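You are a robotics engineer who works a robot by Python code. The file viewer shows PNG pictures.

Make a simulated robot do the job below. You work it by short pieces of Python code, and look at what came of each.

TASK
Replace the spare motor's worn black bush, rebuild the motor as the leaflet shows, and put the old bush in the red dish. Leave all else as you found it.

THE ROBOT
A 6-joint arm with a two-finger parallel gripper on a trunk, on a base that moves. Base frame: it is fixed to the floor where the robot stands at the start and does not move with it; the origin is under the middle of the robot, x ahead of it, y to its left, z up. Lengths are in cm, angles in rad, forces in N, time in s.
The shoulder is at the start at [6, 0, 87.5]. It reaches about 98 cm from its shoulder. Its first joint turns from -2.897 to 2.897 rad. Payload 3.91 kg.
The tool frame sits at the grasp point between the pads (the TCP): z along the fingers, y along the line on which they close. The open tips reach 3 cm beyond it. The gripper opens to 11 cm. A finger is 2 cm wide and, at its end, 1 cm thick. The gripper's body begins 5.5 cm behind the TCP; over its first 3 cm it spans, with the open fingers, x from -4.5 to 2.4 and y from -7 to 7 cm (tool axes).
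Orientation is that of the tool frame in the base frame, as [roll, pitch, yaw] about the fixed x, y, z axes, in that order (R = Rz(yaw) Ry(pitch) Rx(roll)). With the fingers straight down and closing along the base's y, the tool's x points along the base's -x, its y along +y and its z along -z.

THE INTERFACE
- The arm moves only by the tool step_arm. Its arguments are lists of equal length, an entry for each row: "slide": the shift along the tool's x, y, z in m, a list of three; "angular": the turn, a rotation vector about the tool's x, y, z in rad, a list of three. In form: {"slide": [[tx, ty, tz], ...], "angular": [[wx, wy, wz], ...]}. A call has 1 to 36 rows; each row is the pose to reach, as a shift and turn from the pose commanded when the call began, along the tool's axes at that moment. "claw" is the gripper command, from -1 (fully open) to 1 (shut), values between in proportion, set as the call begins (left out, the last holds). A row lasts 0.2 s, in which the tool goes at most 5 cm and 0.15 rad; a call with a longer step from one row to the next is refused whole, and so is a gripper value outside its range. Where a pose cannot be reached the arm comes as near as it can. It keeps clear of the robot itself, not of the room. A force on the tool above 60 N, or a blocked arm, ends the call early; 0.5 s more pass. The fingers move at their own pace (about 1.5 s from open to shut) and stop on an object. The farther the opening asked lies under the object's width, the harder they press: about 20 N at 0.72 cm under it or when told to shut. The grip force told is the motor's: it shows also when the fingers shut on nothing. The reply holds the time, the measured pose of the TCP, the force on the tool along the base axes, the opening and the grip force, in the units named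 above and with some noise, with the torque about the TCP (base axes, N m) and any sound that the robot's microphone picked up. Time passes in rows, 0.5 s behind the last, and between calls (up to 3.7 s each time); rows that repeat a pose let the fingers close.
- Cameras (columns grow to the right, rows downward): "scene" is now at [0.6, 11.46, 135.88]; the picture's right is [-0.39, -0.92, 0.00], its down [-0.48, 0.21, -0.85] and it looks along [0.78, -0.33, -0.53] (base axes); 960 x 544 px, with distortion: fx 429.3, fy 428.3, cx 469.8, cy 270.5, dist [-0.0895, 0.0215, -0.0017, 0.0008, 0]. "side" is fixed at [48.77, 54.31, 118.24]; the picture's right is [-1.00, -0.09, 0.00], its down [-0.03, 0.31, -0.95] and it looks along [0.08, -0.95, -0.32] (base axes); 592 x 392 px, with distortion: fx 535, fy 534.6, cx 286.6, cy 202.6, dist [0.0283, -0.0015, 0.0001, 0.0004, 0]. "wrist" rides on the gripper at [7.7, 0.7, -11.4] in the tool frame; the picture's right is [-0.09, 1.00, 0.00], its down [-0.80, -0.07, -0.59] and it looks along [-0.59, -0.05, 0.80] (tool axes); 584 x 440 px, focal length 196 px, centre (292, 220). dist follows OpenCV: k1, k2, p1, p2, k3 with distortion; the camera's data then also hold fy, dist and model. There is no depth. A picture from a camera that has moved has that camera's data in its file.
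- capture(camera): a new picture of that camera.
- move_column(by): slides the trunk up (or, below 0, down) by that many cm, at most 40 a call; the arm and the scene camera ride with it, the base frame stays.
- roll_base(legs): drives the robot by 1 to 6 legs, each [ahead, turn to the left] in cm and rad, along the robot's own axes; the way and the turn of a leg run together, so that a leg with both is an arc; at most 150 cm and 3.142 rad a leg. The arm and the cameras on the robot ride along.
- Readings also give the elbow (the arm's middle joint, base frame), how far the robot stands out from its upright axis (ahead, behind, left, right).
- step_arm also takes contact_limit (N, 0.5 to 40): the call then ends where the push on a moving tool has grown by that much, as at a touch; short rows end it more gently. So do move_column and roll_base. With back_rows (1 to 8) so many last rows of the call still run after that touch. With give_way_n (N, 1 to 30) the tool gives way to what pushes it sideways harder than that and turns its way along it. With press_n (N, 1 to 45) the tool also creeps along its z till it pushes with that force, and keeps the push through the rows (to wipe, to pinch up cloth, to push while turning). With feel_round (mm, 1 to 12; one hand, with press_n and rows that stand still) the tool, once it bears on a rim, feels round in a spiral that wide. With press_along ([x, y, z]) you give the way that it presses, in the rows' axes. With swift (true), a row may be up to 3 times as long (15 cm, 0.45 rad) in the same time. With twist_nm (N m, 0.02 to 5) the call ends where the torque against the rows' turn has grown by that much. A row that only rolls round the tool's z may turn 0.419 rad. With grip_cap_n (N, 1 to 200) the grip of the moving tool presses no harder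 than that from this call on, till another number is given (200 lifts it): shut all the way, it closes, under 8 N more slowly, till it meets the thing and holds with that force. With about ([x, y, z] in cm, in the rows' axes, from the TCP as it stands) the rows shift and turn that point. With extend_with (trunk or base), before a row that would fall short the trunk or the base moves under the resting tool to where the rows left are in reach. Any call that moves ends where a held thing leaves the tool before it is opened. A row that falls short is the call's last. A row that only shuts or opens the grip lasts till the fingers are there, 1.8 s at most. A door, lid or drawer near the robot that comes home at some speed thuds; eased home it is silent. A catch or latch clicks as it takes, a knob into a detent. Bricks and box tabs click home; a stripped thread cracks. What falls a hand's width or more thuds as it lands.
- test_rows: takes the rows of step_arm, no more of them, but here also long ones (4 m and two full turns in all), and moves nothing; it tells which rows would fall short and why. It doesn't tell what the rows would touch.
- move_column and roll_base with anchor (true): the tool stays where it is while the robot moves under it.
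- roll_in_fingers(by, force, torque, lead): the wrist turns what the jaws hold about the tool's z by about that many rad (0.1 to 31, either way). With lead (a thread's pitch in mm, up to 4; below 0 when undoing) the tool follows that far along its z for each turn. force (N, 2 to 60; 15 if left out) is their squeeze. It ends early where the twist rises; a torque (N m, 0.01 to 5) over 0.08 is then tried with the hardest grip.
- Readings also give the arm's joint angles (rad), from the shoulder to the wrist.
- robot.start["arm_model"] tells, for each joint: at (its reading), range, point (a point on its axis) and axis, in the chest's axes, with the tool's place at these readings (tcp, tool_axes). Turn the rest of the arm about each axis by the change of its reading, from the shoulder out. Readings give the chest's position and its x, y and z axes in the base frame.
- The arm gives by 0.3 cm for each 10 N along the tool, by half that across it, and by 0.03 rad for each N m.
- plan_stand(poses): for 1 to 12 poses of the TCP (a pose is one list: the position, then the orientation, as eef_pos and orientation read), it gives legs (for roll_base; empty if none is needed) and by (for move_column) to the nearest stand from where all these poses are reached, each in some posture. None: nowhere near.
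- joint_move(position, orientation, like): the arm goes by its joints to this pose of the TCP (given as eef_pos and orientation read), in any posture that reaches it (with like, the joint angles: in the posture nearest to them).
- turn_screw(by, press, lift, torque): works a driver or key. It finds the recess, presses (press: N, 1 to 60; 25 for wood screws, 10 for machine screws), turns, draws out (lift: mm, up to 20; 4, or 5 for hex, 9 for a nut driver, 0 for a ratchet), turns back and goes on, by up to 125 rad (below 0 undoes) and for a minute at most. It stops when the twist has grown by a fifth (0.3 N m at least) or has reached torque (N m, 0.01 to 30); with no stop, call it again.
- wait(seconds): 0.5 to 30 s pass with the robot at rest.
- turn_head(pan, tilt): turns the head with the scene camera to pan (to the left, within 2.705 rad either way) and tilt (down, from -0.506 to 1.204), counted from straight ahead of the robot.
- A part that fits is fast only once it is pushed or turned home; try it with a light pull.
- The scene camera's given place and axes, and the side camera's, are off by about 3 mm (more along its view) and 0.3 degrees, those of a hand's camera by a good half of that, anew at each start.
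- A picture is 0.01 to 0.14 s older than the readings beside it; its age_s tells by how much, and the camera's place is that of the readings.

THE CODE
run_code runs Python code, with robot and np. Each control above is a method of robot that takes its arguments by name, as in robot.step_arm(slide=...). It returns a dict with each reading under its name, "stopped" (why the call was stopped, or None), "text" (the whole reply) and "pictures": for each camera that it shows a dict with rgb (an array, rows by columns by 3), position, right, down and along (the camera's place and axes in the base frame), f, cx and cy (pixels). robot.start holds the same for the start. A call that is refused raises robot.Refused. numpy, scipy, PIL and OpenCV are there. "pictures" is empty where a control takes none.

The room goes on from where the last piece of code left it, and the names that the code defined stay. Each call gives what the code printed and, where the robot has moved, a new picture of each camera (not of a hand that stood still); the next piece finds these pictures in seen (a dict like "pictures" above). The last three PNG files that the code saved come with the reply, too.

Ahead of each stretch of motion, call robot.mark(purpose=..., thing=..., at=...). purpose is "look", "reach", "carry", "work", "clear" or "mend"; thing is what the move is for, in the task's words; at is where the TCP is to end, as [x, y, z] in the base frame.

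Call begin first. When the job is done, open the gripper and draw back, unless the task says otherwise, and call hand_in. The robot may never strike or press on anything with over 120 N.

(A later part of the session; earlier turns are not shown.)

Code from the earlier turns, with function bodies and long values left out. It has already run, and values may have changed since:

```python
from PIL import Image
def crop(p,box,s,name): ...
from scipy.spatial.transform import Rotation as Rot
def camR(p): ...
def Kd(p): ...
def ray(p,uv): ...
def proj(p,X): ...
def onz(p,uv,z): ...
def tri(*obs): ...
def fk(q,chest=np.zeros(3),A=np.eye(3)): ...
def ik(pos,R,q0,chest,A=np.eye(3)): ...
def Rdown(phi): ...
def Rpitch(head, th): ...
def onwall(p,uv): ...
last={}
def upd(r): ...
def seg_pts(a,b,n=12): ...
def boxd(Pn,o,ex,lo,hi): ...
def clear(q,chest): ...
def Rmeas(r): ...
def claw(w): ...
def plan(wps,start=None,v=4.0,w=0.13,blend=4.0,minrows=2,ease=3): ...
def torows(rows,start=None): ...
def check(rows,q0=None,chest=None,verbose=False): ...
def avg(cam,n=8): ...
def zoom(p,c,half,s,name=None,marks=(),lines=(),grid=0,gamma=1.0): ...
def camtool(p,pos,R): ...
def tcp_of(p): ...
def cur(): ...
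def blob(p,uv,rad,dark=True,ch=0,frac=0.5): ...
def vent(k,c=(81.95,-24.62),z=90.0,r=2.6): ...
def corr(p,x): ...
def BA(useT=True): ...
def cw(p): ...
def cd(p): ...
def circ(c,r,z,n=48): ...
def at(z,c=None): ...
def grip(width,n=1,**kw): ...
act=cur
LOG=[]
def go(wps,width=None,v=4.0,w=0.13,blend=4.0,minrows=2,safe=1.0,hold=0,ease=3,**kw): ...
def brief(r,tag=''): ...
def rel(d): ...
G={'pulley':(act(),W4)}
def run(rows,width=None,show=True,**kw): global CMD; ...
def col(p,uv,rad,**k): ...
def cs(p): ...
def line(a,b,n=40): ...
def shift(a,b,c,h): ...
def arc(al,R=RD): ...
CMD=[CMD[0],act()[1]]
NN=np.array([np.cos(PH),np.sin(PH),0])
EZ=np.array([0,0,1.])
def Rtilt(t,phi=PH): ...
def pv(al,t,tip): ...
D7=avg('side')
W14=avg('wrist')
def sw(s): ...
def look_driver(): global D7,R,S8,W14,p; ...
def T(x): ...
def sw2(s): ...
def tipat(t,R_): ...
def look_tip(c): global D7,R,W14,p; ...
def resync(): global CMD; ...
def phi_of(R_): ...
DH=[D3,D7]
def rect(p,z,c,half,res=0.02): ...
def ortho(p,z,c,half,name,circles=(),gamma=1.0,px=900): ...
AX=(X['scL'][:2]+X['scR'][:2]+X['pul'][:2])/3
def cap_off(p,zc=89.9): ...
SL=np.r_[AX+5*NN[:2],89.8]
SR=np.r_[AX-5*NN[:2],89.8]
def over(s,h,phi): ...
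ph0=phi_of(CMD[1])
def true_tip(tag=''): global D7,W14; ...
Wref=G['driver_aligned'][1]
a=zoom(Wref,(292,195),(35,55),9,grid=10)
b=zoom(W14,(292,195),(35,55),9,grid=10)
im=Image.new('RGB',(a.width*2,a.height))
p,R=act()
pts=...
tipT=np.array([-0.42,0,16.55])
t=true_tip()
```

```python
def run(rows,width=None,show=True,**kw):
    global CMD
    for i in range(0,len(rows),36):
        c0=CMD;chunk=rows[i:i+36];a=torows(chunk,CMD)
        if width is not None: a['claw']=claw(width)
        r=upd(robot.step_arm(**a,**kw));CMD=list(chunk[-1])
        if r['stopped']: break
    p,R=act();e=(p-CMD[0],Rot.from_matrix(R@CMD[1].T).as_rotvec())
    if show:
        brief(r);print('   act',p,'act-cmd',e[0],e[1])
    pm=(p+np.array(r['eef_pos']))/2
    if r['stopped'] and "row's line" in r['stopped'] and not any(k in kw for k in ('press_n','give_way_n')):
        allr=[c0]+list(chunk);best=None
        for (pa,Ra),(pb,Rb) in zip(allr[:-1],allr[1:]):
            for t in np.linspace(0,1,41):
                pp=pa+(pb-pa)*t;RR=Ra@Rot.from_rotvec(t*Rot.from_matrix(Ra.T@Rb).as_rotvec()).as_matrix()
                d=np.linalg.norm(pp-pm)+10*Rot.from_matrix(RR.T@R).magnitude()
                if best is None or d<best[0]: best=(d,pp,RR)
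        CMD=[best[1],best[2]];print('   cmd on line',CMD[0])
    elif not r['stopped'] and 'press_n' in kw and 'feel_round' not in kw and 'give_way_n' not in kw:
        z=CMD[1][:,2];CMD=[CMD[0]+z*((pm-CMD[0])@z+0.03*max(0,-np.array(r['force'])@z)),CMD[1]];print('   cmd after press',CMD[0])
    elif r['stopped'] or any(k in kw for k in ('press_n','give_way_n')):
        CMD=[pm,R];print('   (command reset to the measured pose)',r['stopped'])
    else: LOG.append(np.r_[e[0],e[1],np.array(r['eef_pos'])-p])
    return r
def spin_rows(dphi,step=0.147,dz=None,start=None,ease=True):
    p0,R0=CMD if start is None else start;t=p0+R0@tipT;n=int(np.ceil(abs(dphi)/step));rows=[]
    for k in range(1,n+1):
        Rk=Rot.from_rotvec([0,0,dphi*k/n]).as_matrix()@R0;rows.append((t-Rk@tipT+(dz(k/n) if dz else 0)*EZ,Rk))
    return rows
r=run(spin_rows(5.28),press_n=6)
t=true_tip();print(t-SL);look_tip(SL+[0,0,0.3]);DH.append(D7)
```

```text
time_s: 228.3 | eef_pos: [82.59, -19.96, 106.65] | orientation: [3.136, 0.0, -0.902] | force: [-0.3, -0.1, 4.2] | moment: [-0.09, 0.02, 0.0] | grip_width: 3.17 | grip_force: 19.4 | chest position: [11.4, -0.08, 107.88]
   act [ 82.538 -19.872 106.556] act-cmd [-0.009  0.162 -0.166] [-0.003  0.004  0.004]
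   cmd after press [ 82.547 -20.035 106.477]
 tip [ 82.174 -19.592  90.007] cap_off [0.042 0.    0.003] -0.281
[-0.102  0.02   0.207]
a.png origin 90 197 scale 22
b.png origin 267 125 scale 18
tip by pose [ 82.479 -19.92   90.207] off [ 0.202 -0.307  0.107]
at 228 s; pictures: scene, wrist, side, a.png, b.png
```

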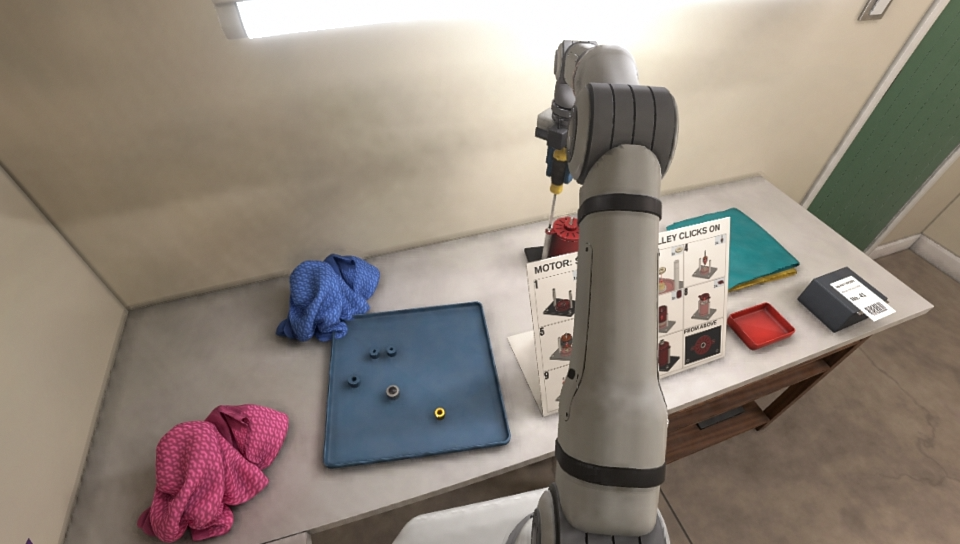

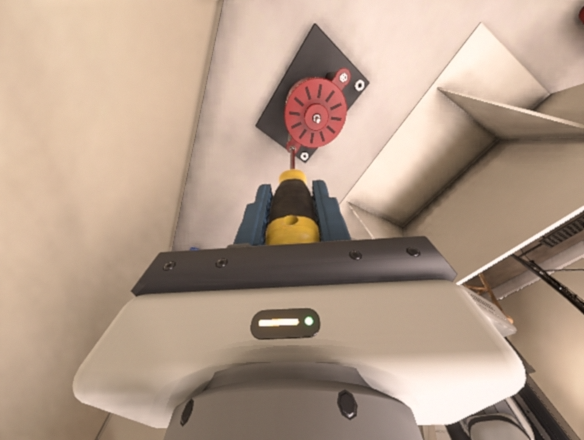

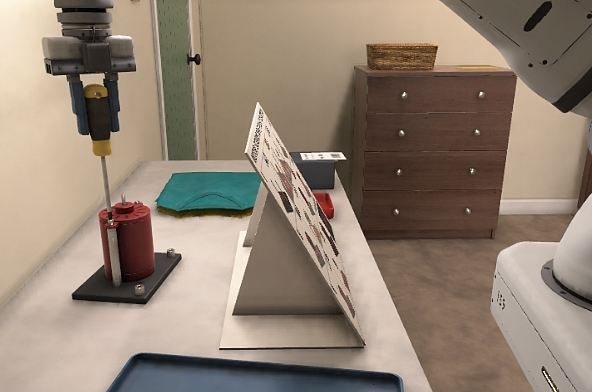

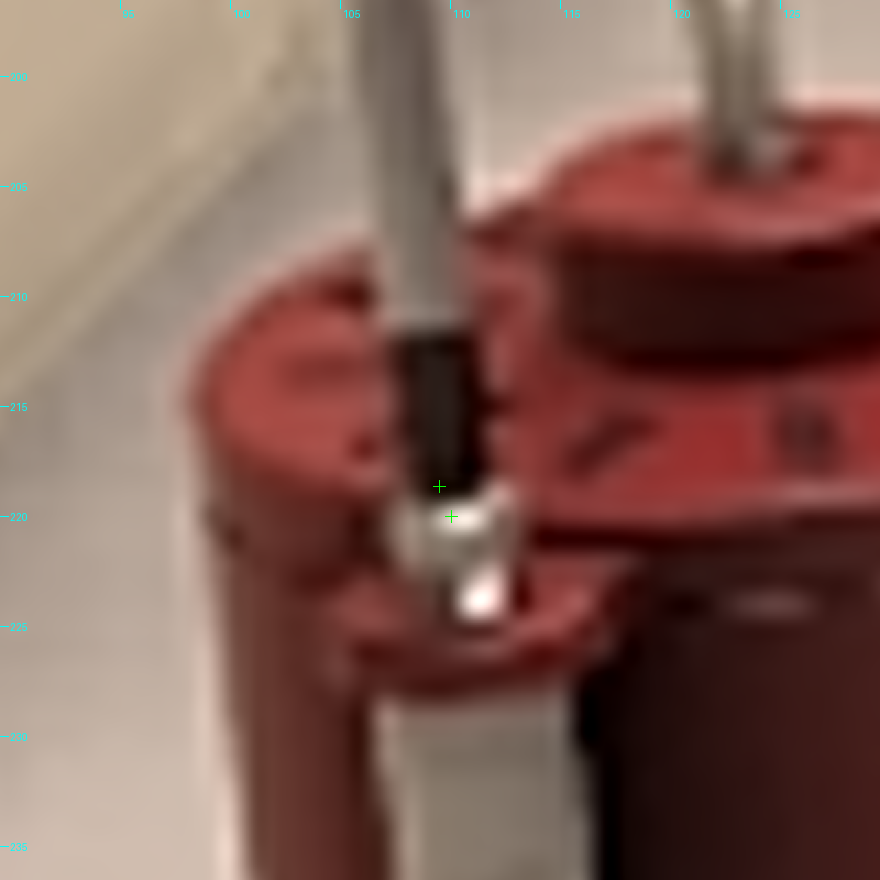

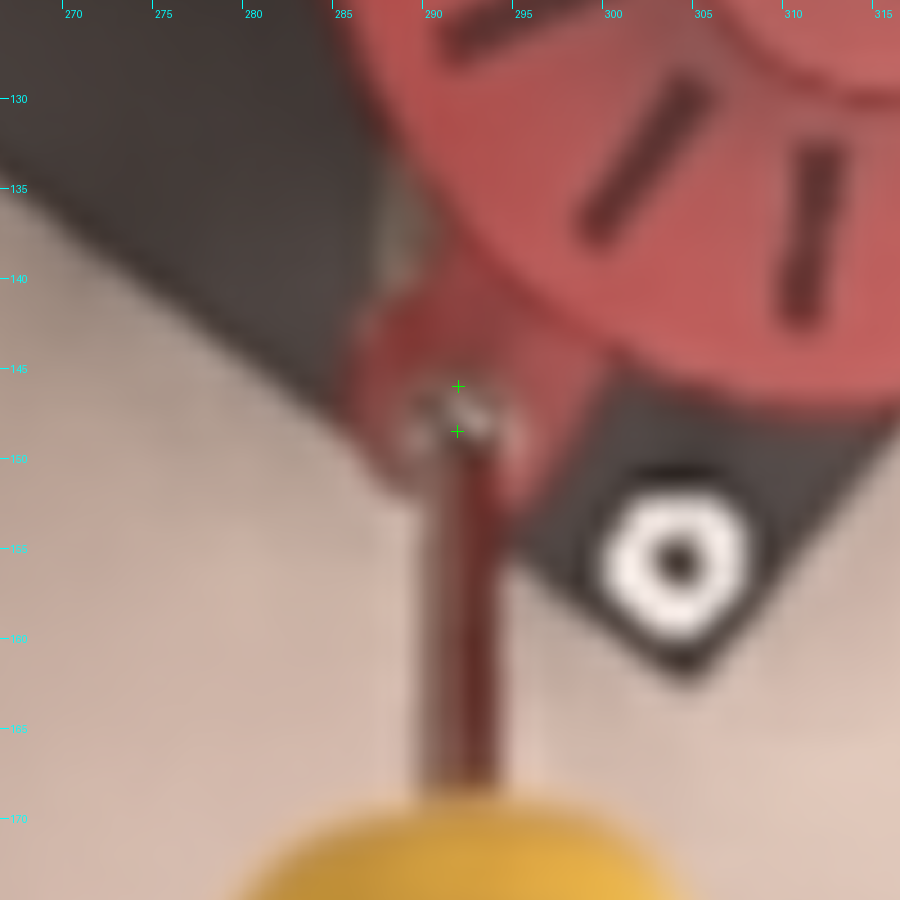

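```python
def head_h(Dp,u0=110.0,v0=221.5):
    im=Dp['rgbf'];u=int(round(u0));v=int(round(v0))
    g=im[v-6:v+6,u-4:u+5,1]/np.maximum(im[v-6:v+6,u-4:u+5,0],1)
    cols=g[:,[1,2,6,7]].mean(1);w=np.clip(cols-0.55,0,None)
    return round(float((w*np.arange(v-6,v+6)).sum()/w.sum()),2)
print([head_h(d) for d in DH])
def stroke(S,sign=1,ang=4.75,press=6,lift=0.55,**kw):
    z0=CMD[0][2]
    rows=[(CMD[0]+EZ*lift*k,CMD[1]) for k in (0.5,1.0,1.0)]
    rows+=spin_rows(-sign*ang,step=0.28,start=rows[-1]);rows+=[rows[-1]]
    r=run(rows,show=False,swift=True)
    if r['stopped']: print(r['stopped']);return r
    t=true_tip('  before');d=(S-t)*[1,1,0]
    if np.linalg.norm(d)>0.45: print('off',d);return None
    s0=(CMD[0]+0.8*d-EZ*(lift-0.25),CMD[1])
    rows=[s0,s0,s0]+spin_rows(sign*ang,start=s0)
    r=run(rows,show=False,press_n=press,**kw);print('  ',r['force'],r['moment'],r['stopped'])
    t=true_tip('  after');DH.append(D7);print('   head v',head_h(D7,*proj(cd(D7),S)),'q7',last['joint angles'][6]);return r
for i in range(2):
    r=stroke(SL)
    if r is None or r['stopped']: break
look_tip(SL+[0,0,0.3])
```

```text
[222.23, 220.73, 220.82, 220.52]
  before tip [ 82.235 -19.579  90.384] cap_off [0.074 0.116 0.001] -0.181
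   cmd after press [ 82.58  -20.062 106.486]
   [-0.6, -0.9, 4.4] [-0.08, 0.02, -0.01] None
  after tip [ 82.201 -19.567  90.056] cap_off [0.147 0.04  0.004] -0.28
   head v 220.62 q7 -2.531
  before tip [ 82.204 -19.585  90.304] cap_off [-0.068 -0.029  0.001] -0.18
   cmd after press [ 82.638 -20.085 106.631]
   [-0.7, -0.8, 2.9] [-0.11, 0.09, 0.02] None
  after tip [ 82.228 -19.567  90.194] cap_off [ 0.005 -0.08   0.003] -0.281
   head v 220.41 q7 -2.534
a.png origin 90 197 scale 22
b.png origin 267 125 scale 18
tip by pose [ 82.492 -19.977  90.396] off [ 0.216 -0.364  0.296]
at 253 s; pictures: scene, wrist, side, a.png, b.png
```

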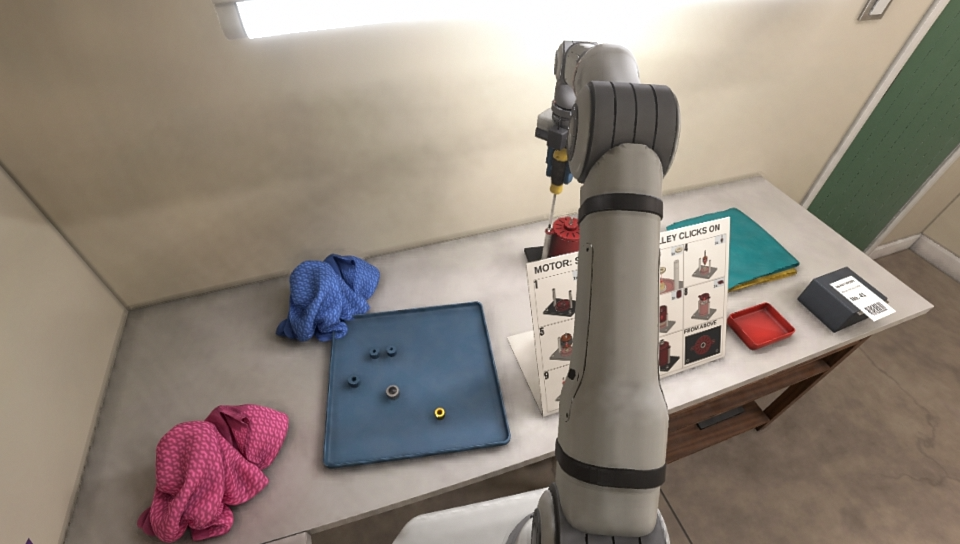

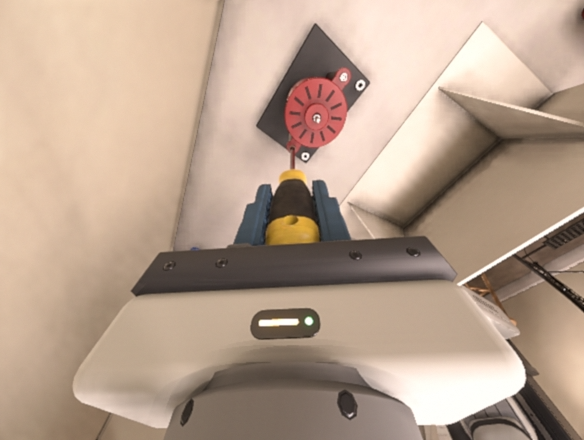

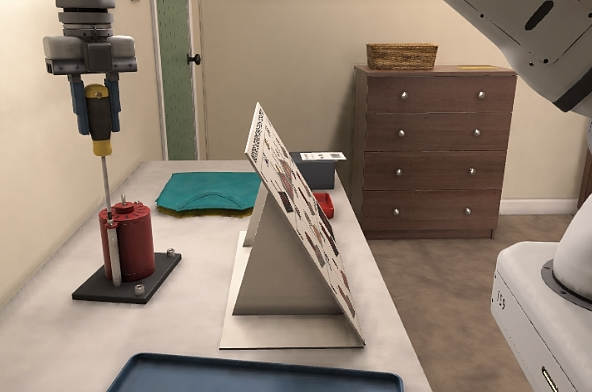

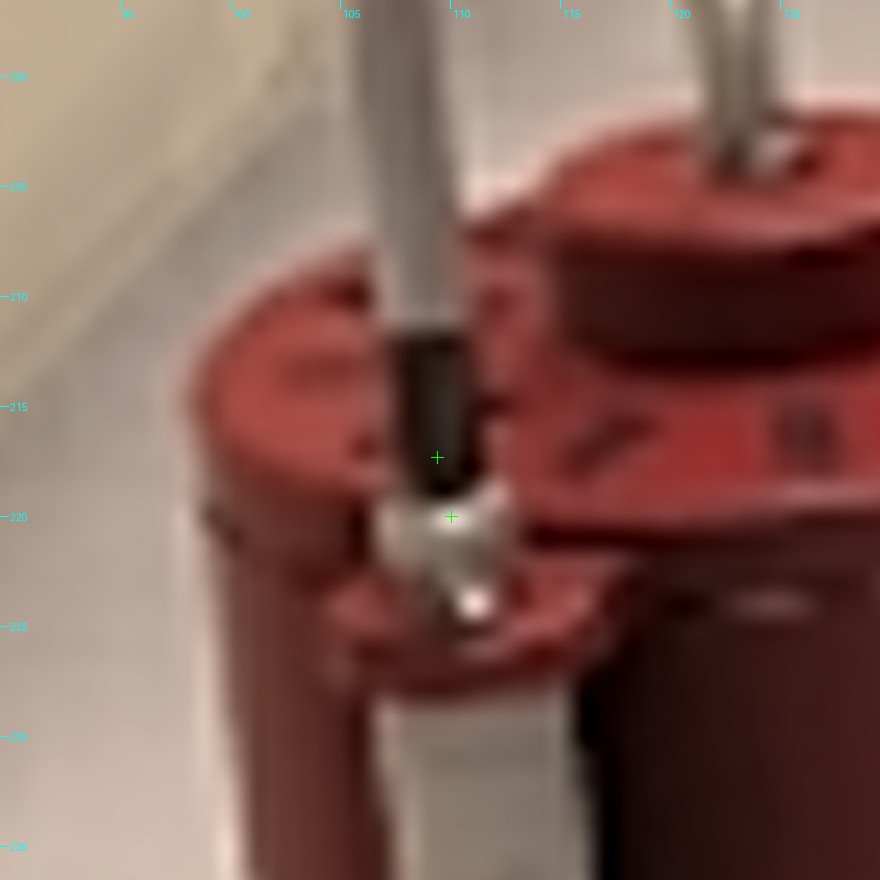

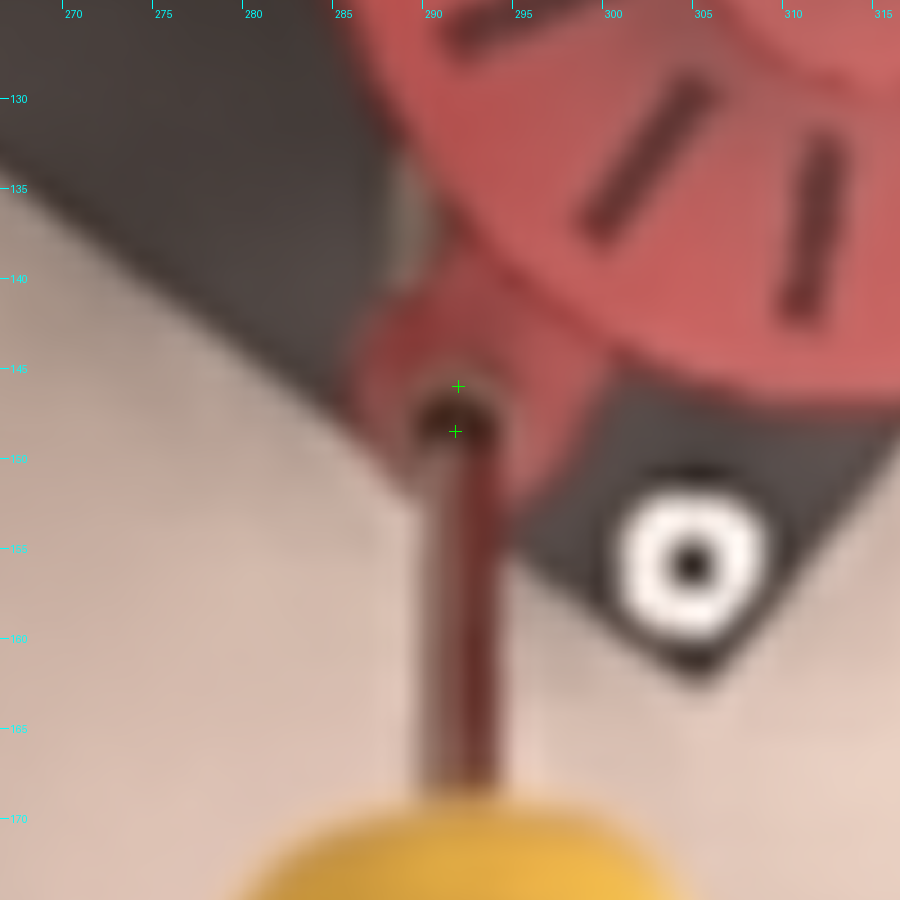

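```python
robot.mark(purpose='carry',thing='screwdriver to the far screw',at=(SR+[0,0,17.2]).tolist())
bias=np.array([0.08,-0.08,0])
ph=phi_of(CMD[1])%(2*np.pi);print(ph)
wps=[rel([0,0,1.3]),over(np.r_[AX,89.8]+[-2.2,2.5,0],1.9,ph*0.68),over(np.r_[AX,89.8]+[-2.4,-2.3,0],1.9,ph*0.34),over(SR+bias,1.0,0.0)]
rows=plan(wps,start=CMD,v=1.2,w=0.26,blend=0.8,ease=2);print(check(rows))
r=run(rows+[rows[-1]],swift=True)
t=true_tip();print(t-SR);look_tip(SR);DR=[D7];print(head_h(D7,*proj(cd(D7),SR)))
```

```text
5.38
{'leaflet': 11.9, 'lamp': 3.4, 'shelf': 9.4, 'wall': 5.0, 'err': 0.0, 'dq': 0.25, 'q4max': 1.12, 'q7': (-2.54, 2.71), 'n': 24}
 time_s: 258.3 | eef_pos: [82.25, -29.48, 107.09] | orientation: [-3.141, 0.004, -0.001] | force: [-0.2, 0.1, -1.4] | moment: [0.01, 0.0, -0.03] | grip_width: 3.17 | grip_force: 20.3 | chest position: [11.49, -0.06, 107.92]
   act [ 82.293 -29.485 107.142] act-cmd [ 0.057  0.194 -0.208] [-0.001  0.004 -0.001]
 tip [ 81.814 -29.388  90.594] cap_off [-0.011 -0.118  0.002] -0.239
[0.078 0.21  0.794]
a.png origin 117 179 scale 22
b.png origin 267 125 scale 18
tip by pose [ 82.224 -29.507  90.792] off [0.488 0.092 0.992]
198.5
at 258 s; pictures: scene, wrist, side, a.png, b.png
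```

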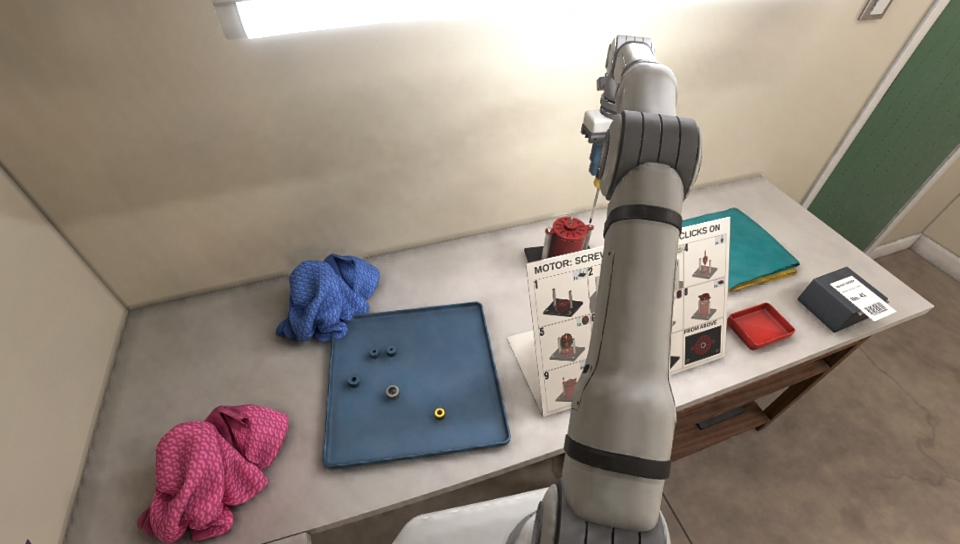

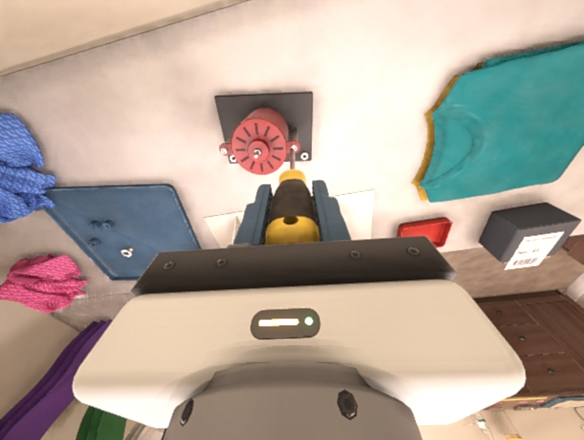

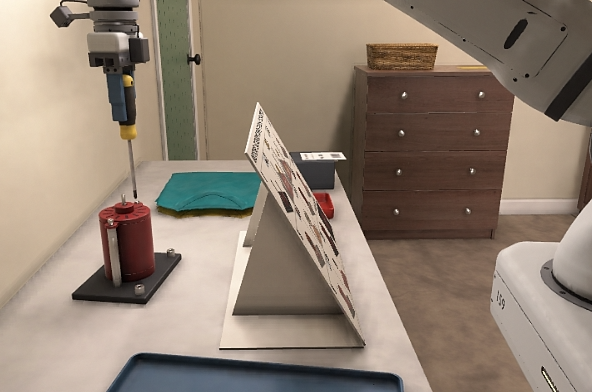

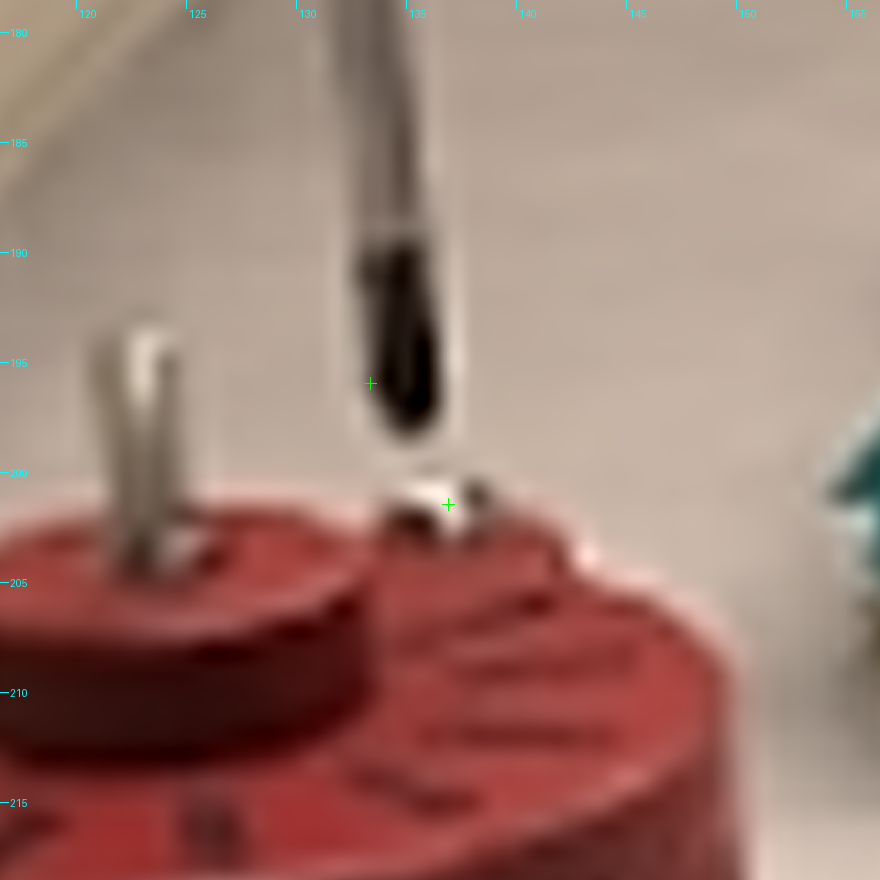

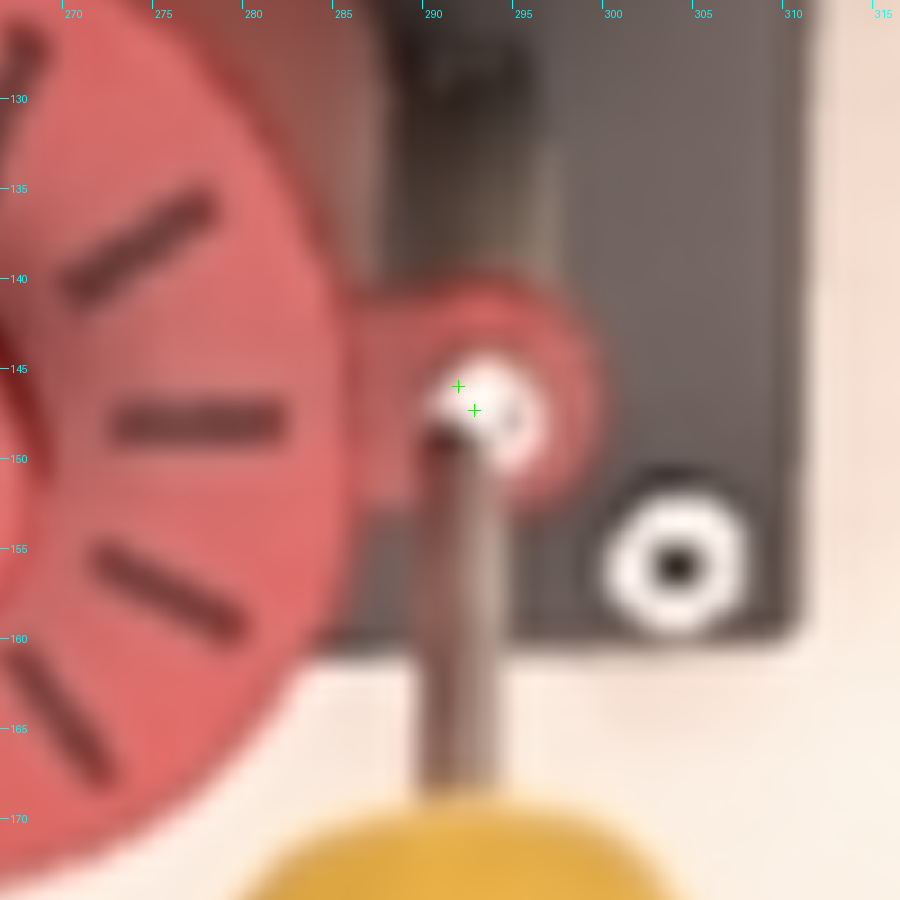

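```python
robot.mark(purpose='work',thing='undo the far screw',at=(SR+[0,0,16.4]).tolist())
r=go([rel([-0.1,-0.2,-0.25]),rel([-0.1,-0.2,-1.3])],v=0.14,ease=1,blend=0.1,contact_limit=4)
t=true_tip();print(t-SR);look_tip(SR)
```

```text
{'leaflet': 18.3, 'lamp': 7.1, 'shelf': 13.3, 'wall': 6.1, 'err': 0.0, 'dq': 0.0, 'q4max': 0.82, 'q7': (2.71, 2.71), 'n': 11}
 time_s: 261.0 | eef_pos: [82.0, -29.63, 106.23] | orientation: [3.139, -0.008, 0.0] | force: [0.6, -0.4, 1.7] | moment: [-0.04, -0.12, 0.01] | grip_width: 3.17 | grip_force: 19.6 | chest position: [11.48, -0.07, 107.92] | stopped in row 11: the force on the tool changed by as much as was asked; the commanded pose now lies on the row's line, as far along as the tool got
   act [ 82.079 -29.633 106.188] act-cmd [-0.057  0.245  0.138] [-0.002 -0.008  0.001]
   cmd on line [ 82.136 -29.878 106.21 ]
 tip [ 81.652 -29.572  89.635] cap_off [ 0.137 -0.099  0.002] -0.245
[-0.084  0.026 -0.165]
a.png origin 117 179 scale 22
b.png origin 267 125 scale 18
tip by pose [ 82.207 -29.67   89.839] off [ 0.472 -0.072  0.039]
at 261 s; pictures: scene, wrist, side, a.png, b.png
```

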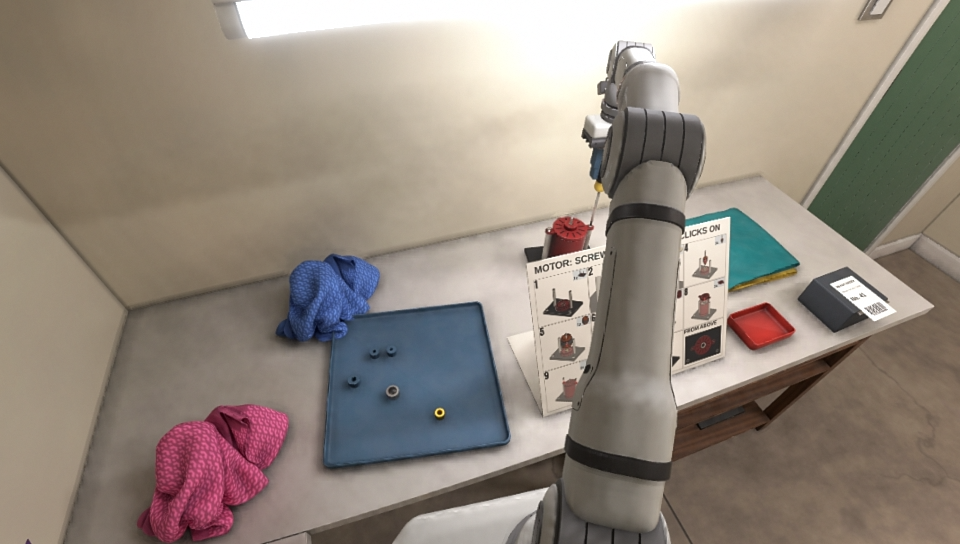

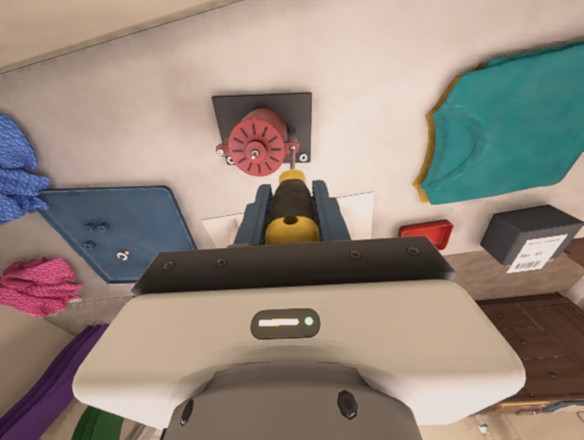

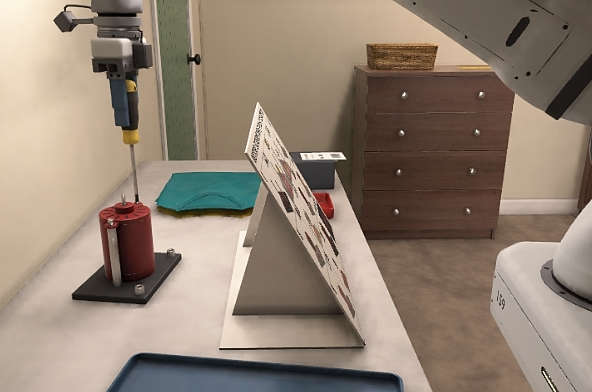

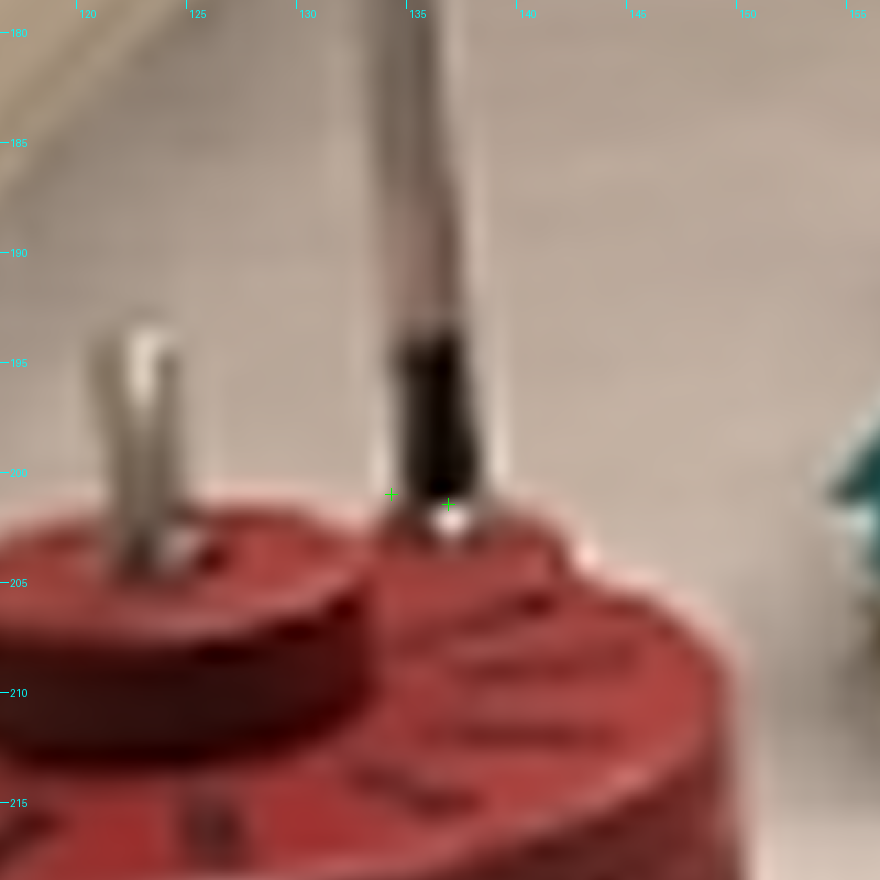

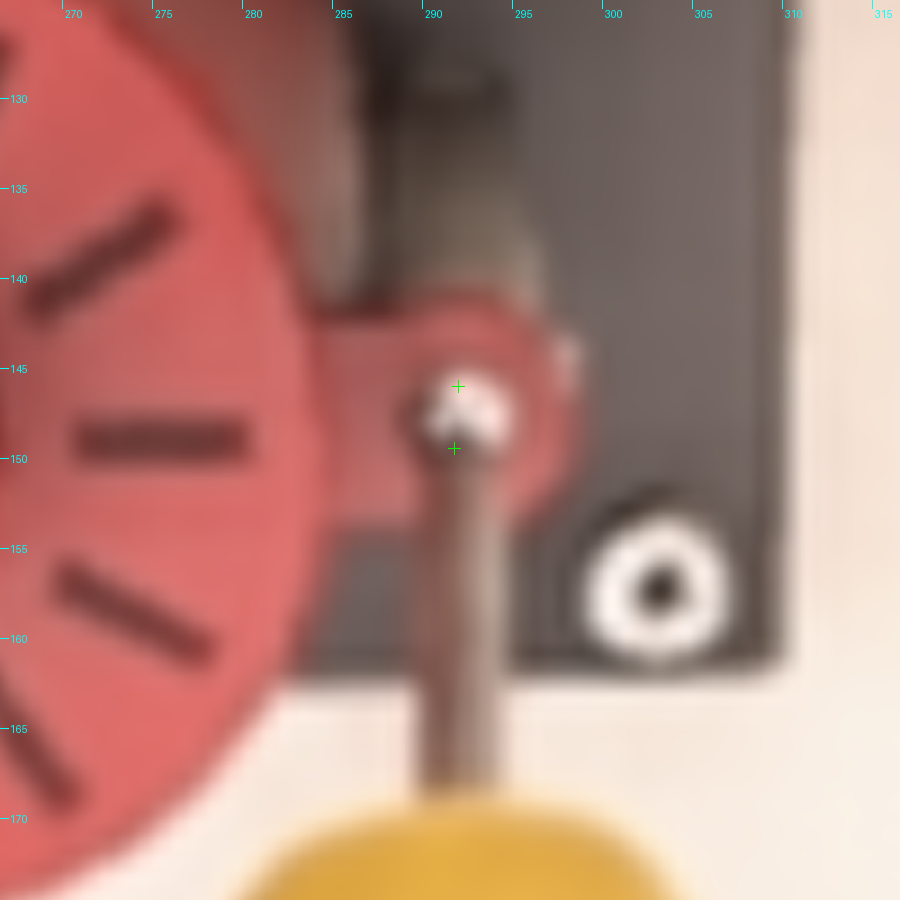

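```python
ph_s=phi_of(CMD[1])
rows=[tuple(CMD)]*2+spin_rows(1.7,step=0.07)
r=run(rows,press_n=12,twist_nm=0.2)
print(phi_of(act()[1])-ph_s)
```

```text
time_s: 266.9 | eef_pos: [81.54, -29.15, 106.31] | orientation: [3.134, 0.009, 1.7] | force: [0.3, 0.6, 9.2] | moment: [-0.03, -0.13, -0.01] | grip_width: 3.17 | grip_force: 20.1 | chest position: [11.32, 0.13, 107.92]
   act [ 81.496 -29.202 106.238] act-cmd [-0.165  0.26   0.028] [-0.008 -0.008  0.002]
   cmd after press [ 81.662 -29.462 105.998]
1.7024435820544834
at 267 s; pictures: scene, wrist, side
```

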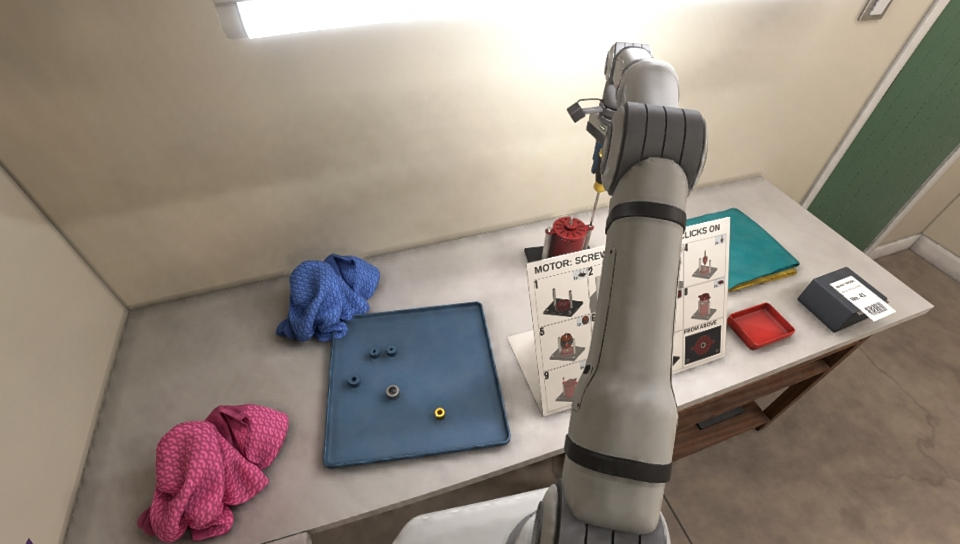

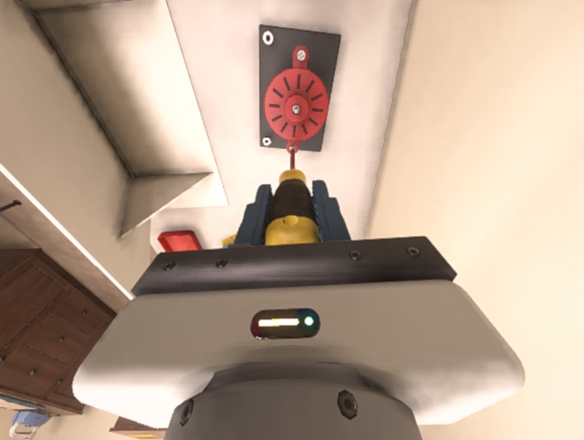

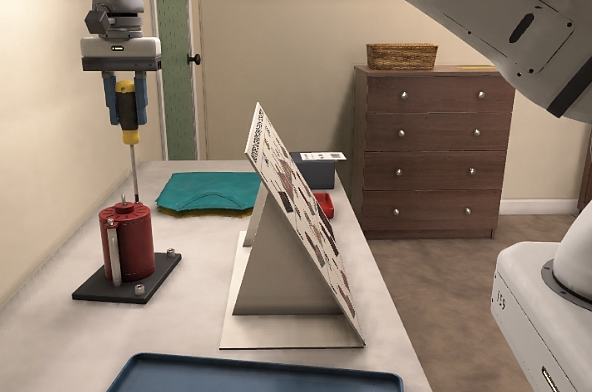

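```python
def neck(Dp,S):
    # row where the black tip meets the bright blade, in the side view
    u,v=proj(cd(Dp),S+[0,0,1.3]);u=int(round(u));v=int(round(v));c=Dp['rgbf'][v-5:v+5,u-1:u+1].mean((1,2));th=(c[:2].mean()+c[-3:].mean())/2
    i=np.argmax(c<th);return round(v-5+i-1+(c[i-1]-th)/(c[i-1]-c[i]),2)
print(neck(D7,SR))
r=run(spin_rows(3.65),press_n=7,show=False);t=true_tip();print(neck(D7,SR),r['force'],r['moment'])
for i in range(2):
    r=stroke(SR+[-0.05,0.02,0])
    if r is None or r['stopped']: break
    print(neck(D7,SR))
look_tip(SR)
```

```text
193.8
   cmd after press [ 81.966 -30.216 106.088]
 tip [ 81.663 -29.595  89.837] cap_off [-0.043 -0.028 -0.009] -0.097
193.51 [1.3, 0.0, 8.2] [0.11, -0.12, 0.03]
  before tip [ 81.627 -29.555  89.982] cap_off [-0.009 -0.098  0.002] -0.268
   cmd after press [ 82.012 -30.235 106.211]
   [0.2, -0.3, 6.5] [0.0, -0.01, -0.02] None
  after tip [ 81.647 -29.635  89.981] cap_off [ 0.128 -0.03  -0.019] -0.1
   head v 198.1 q7 -2.644
193.41
  before tip [ 81.569 -29.586  90.051] cap_off [-0.024 -0.001  0.004] -0.265
   cmd after press [ 82.106 -30.229 106.345]
   [0.2, -0.9, 4.5] [-0.07, 0.01, 0.02] None
  after tip [ 81.654 -29.573  89.95 ] cap_off [ 0.016 -0.089 -0.009] -0.098
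   head v 198.13 q7 -2.641
192.9
a.png origin 117 179 scale 22
b.png origin 267 125 scale 18
tip by pose [ 81.92 -30.    90.15] off [ 0.185 -0.402  0.35 ]
at 297 s; pictures: scene, wrist, side, a.png, b.png
```

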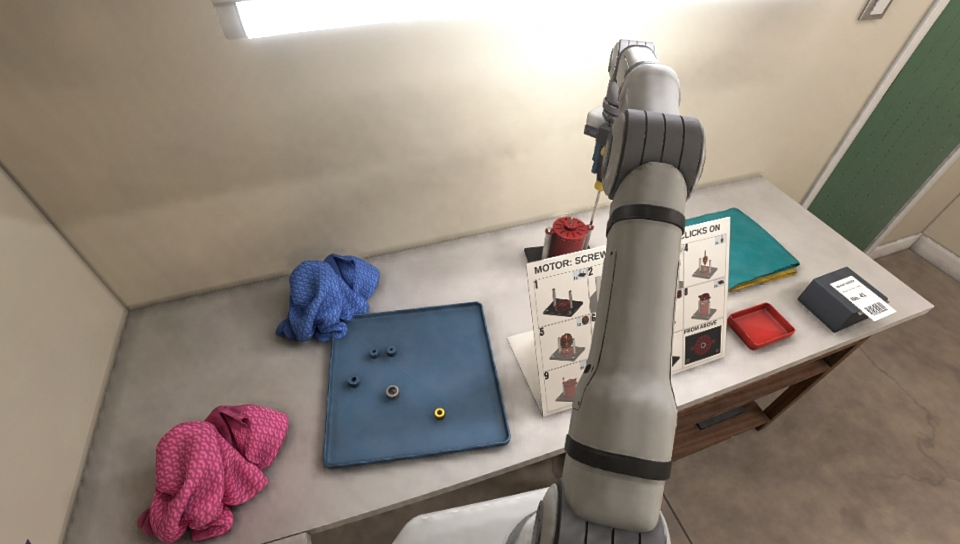

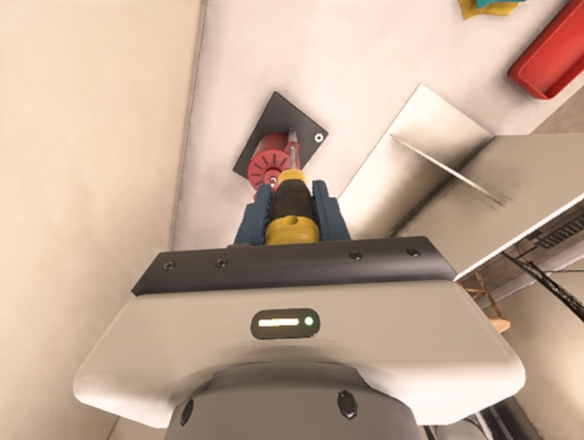

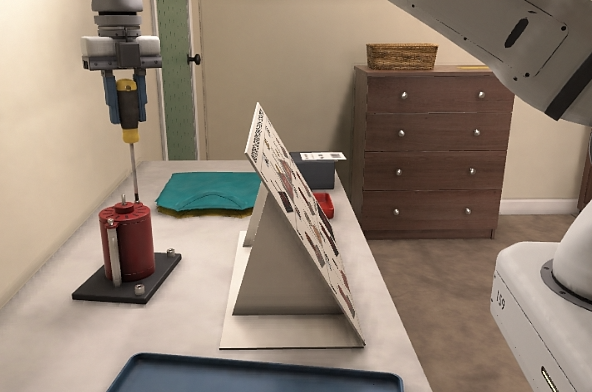

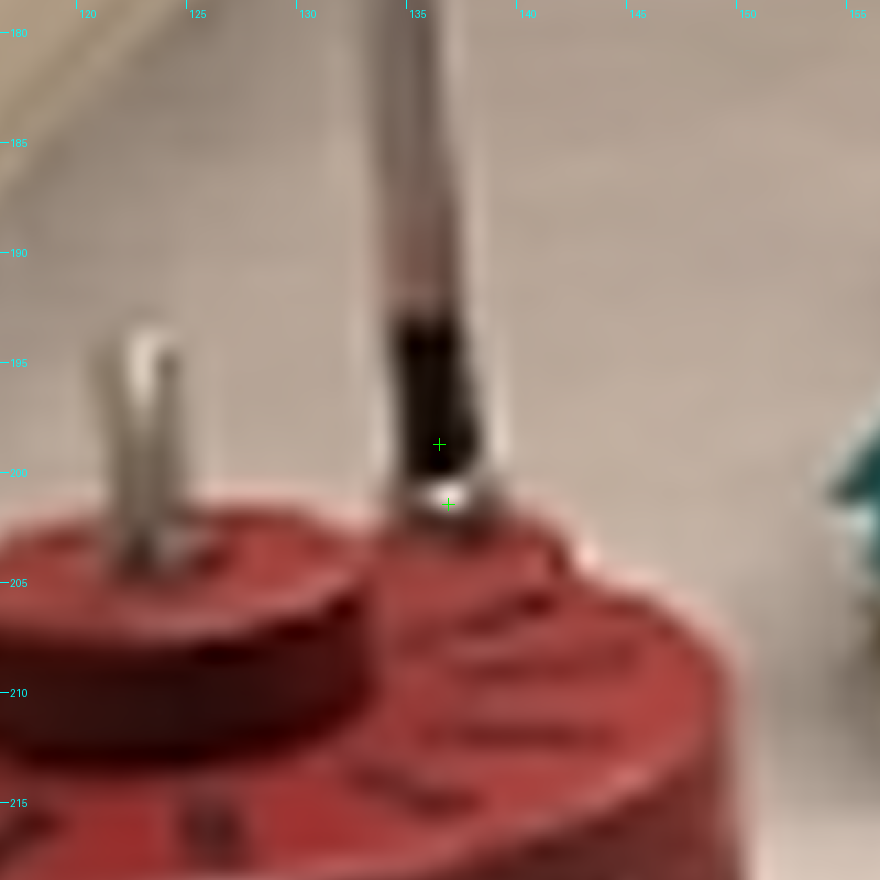

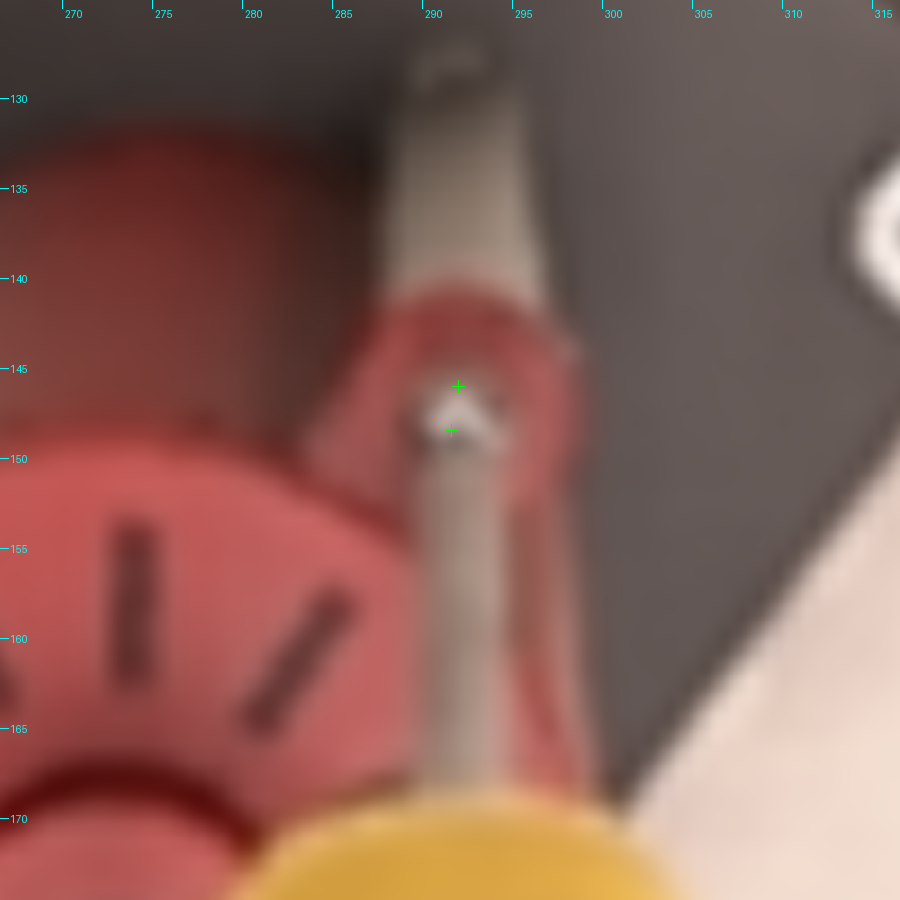

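```python
for i in range(3):
    r=stroke(SR+[-0.05,0.02,0])
    if r is None or r['stopped']: break
    print(neck(D7,SR))
look_tip(SR)
```

```text
before tip [ 81.75  -29.663  90.118] cap_off [-0.11  -0.045  0.003] -0.27
   cmd after press [ 82.054 -30.16  106.394]
   [-1.3, -0.8, 4.5] [-0.15, -0.04, -0.04] None
  after tip [ 81.675 -29.545  90.026] cap_off [-0.087 -0.138  0.005] -0.093
   head v 198.12 q7 -2.634
192.69
  before tip [ 81.67  -29.674  90.127] cap_off [ 0.046  0.039 -0.001] -0.266
   cmd after press [ 82.067 -30.084 106.375]
   [0.0, -0.7, 4.1] [-0.09, 0.04, 0.0] None
  after tip [ 81.636 -29.499  89.926] cap_off [ 0.016 -0.145 -0.007] -0.098
   head v 198.04 q7 -2.641
192.48
  before tip [ 81.687 -29.581  90.289] cap_off [-0.054  0.033  0.001] -0.263
   cmd after press [ 82.066 -30.081 106.414]
   [-2.0, -0.2, 5.9] [-0.11, 0.02, 0.01] None
  after tip [ 81.654 -29.542  90.09 ] cap_off [-0.14  -0.12  -0.003] -0.099
   head v 198.0 q7 -2.642
192.18
a.png origin 117 179 scale 22
b.png origin 267 125 scale 18
tip by pose [ 81.764 -29.998  90.292] off [ 0.028 -0.4    0.492]
at 334 s; pictures: scene, wrist, side, a.png, b.png
```

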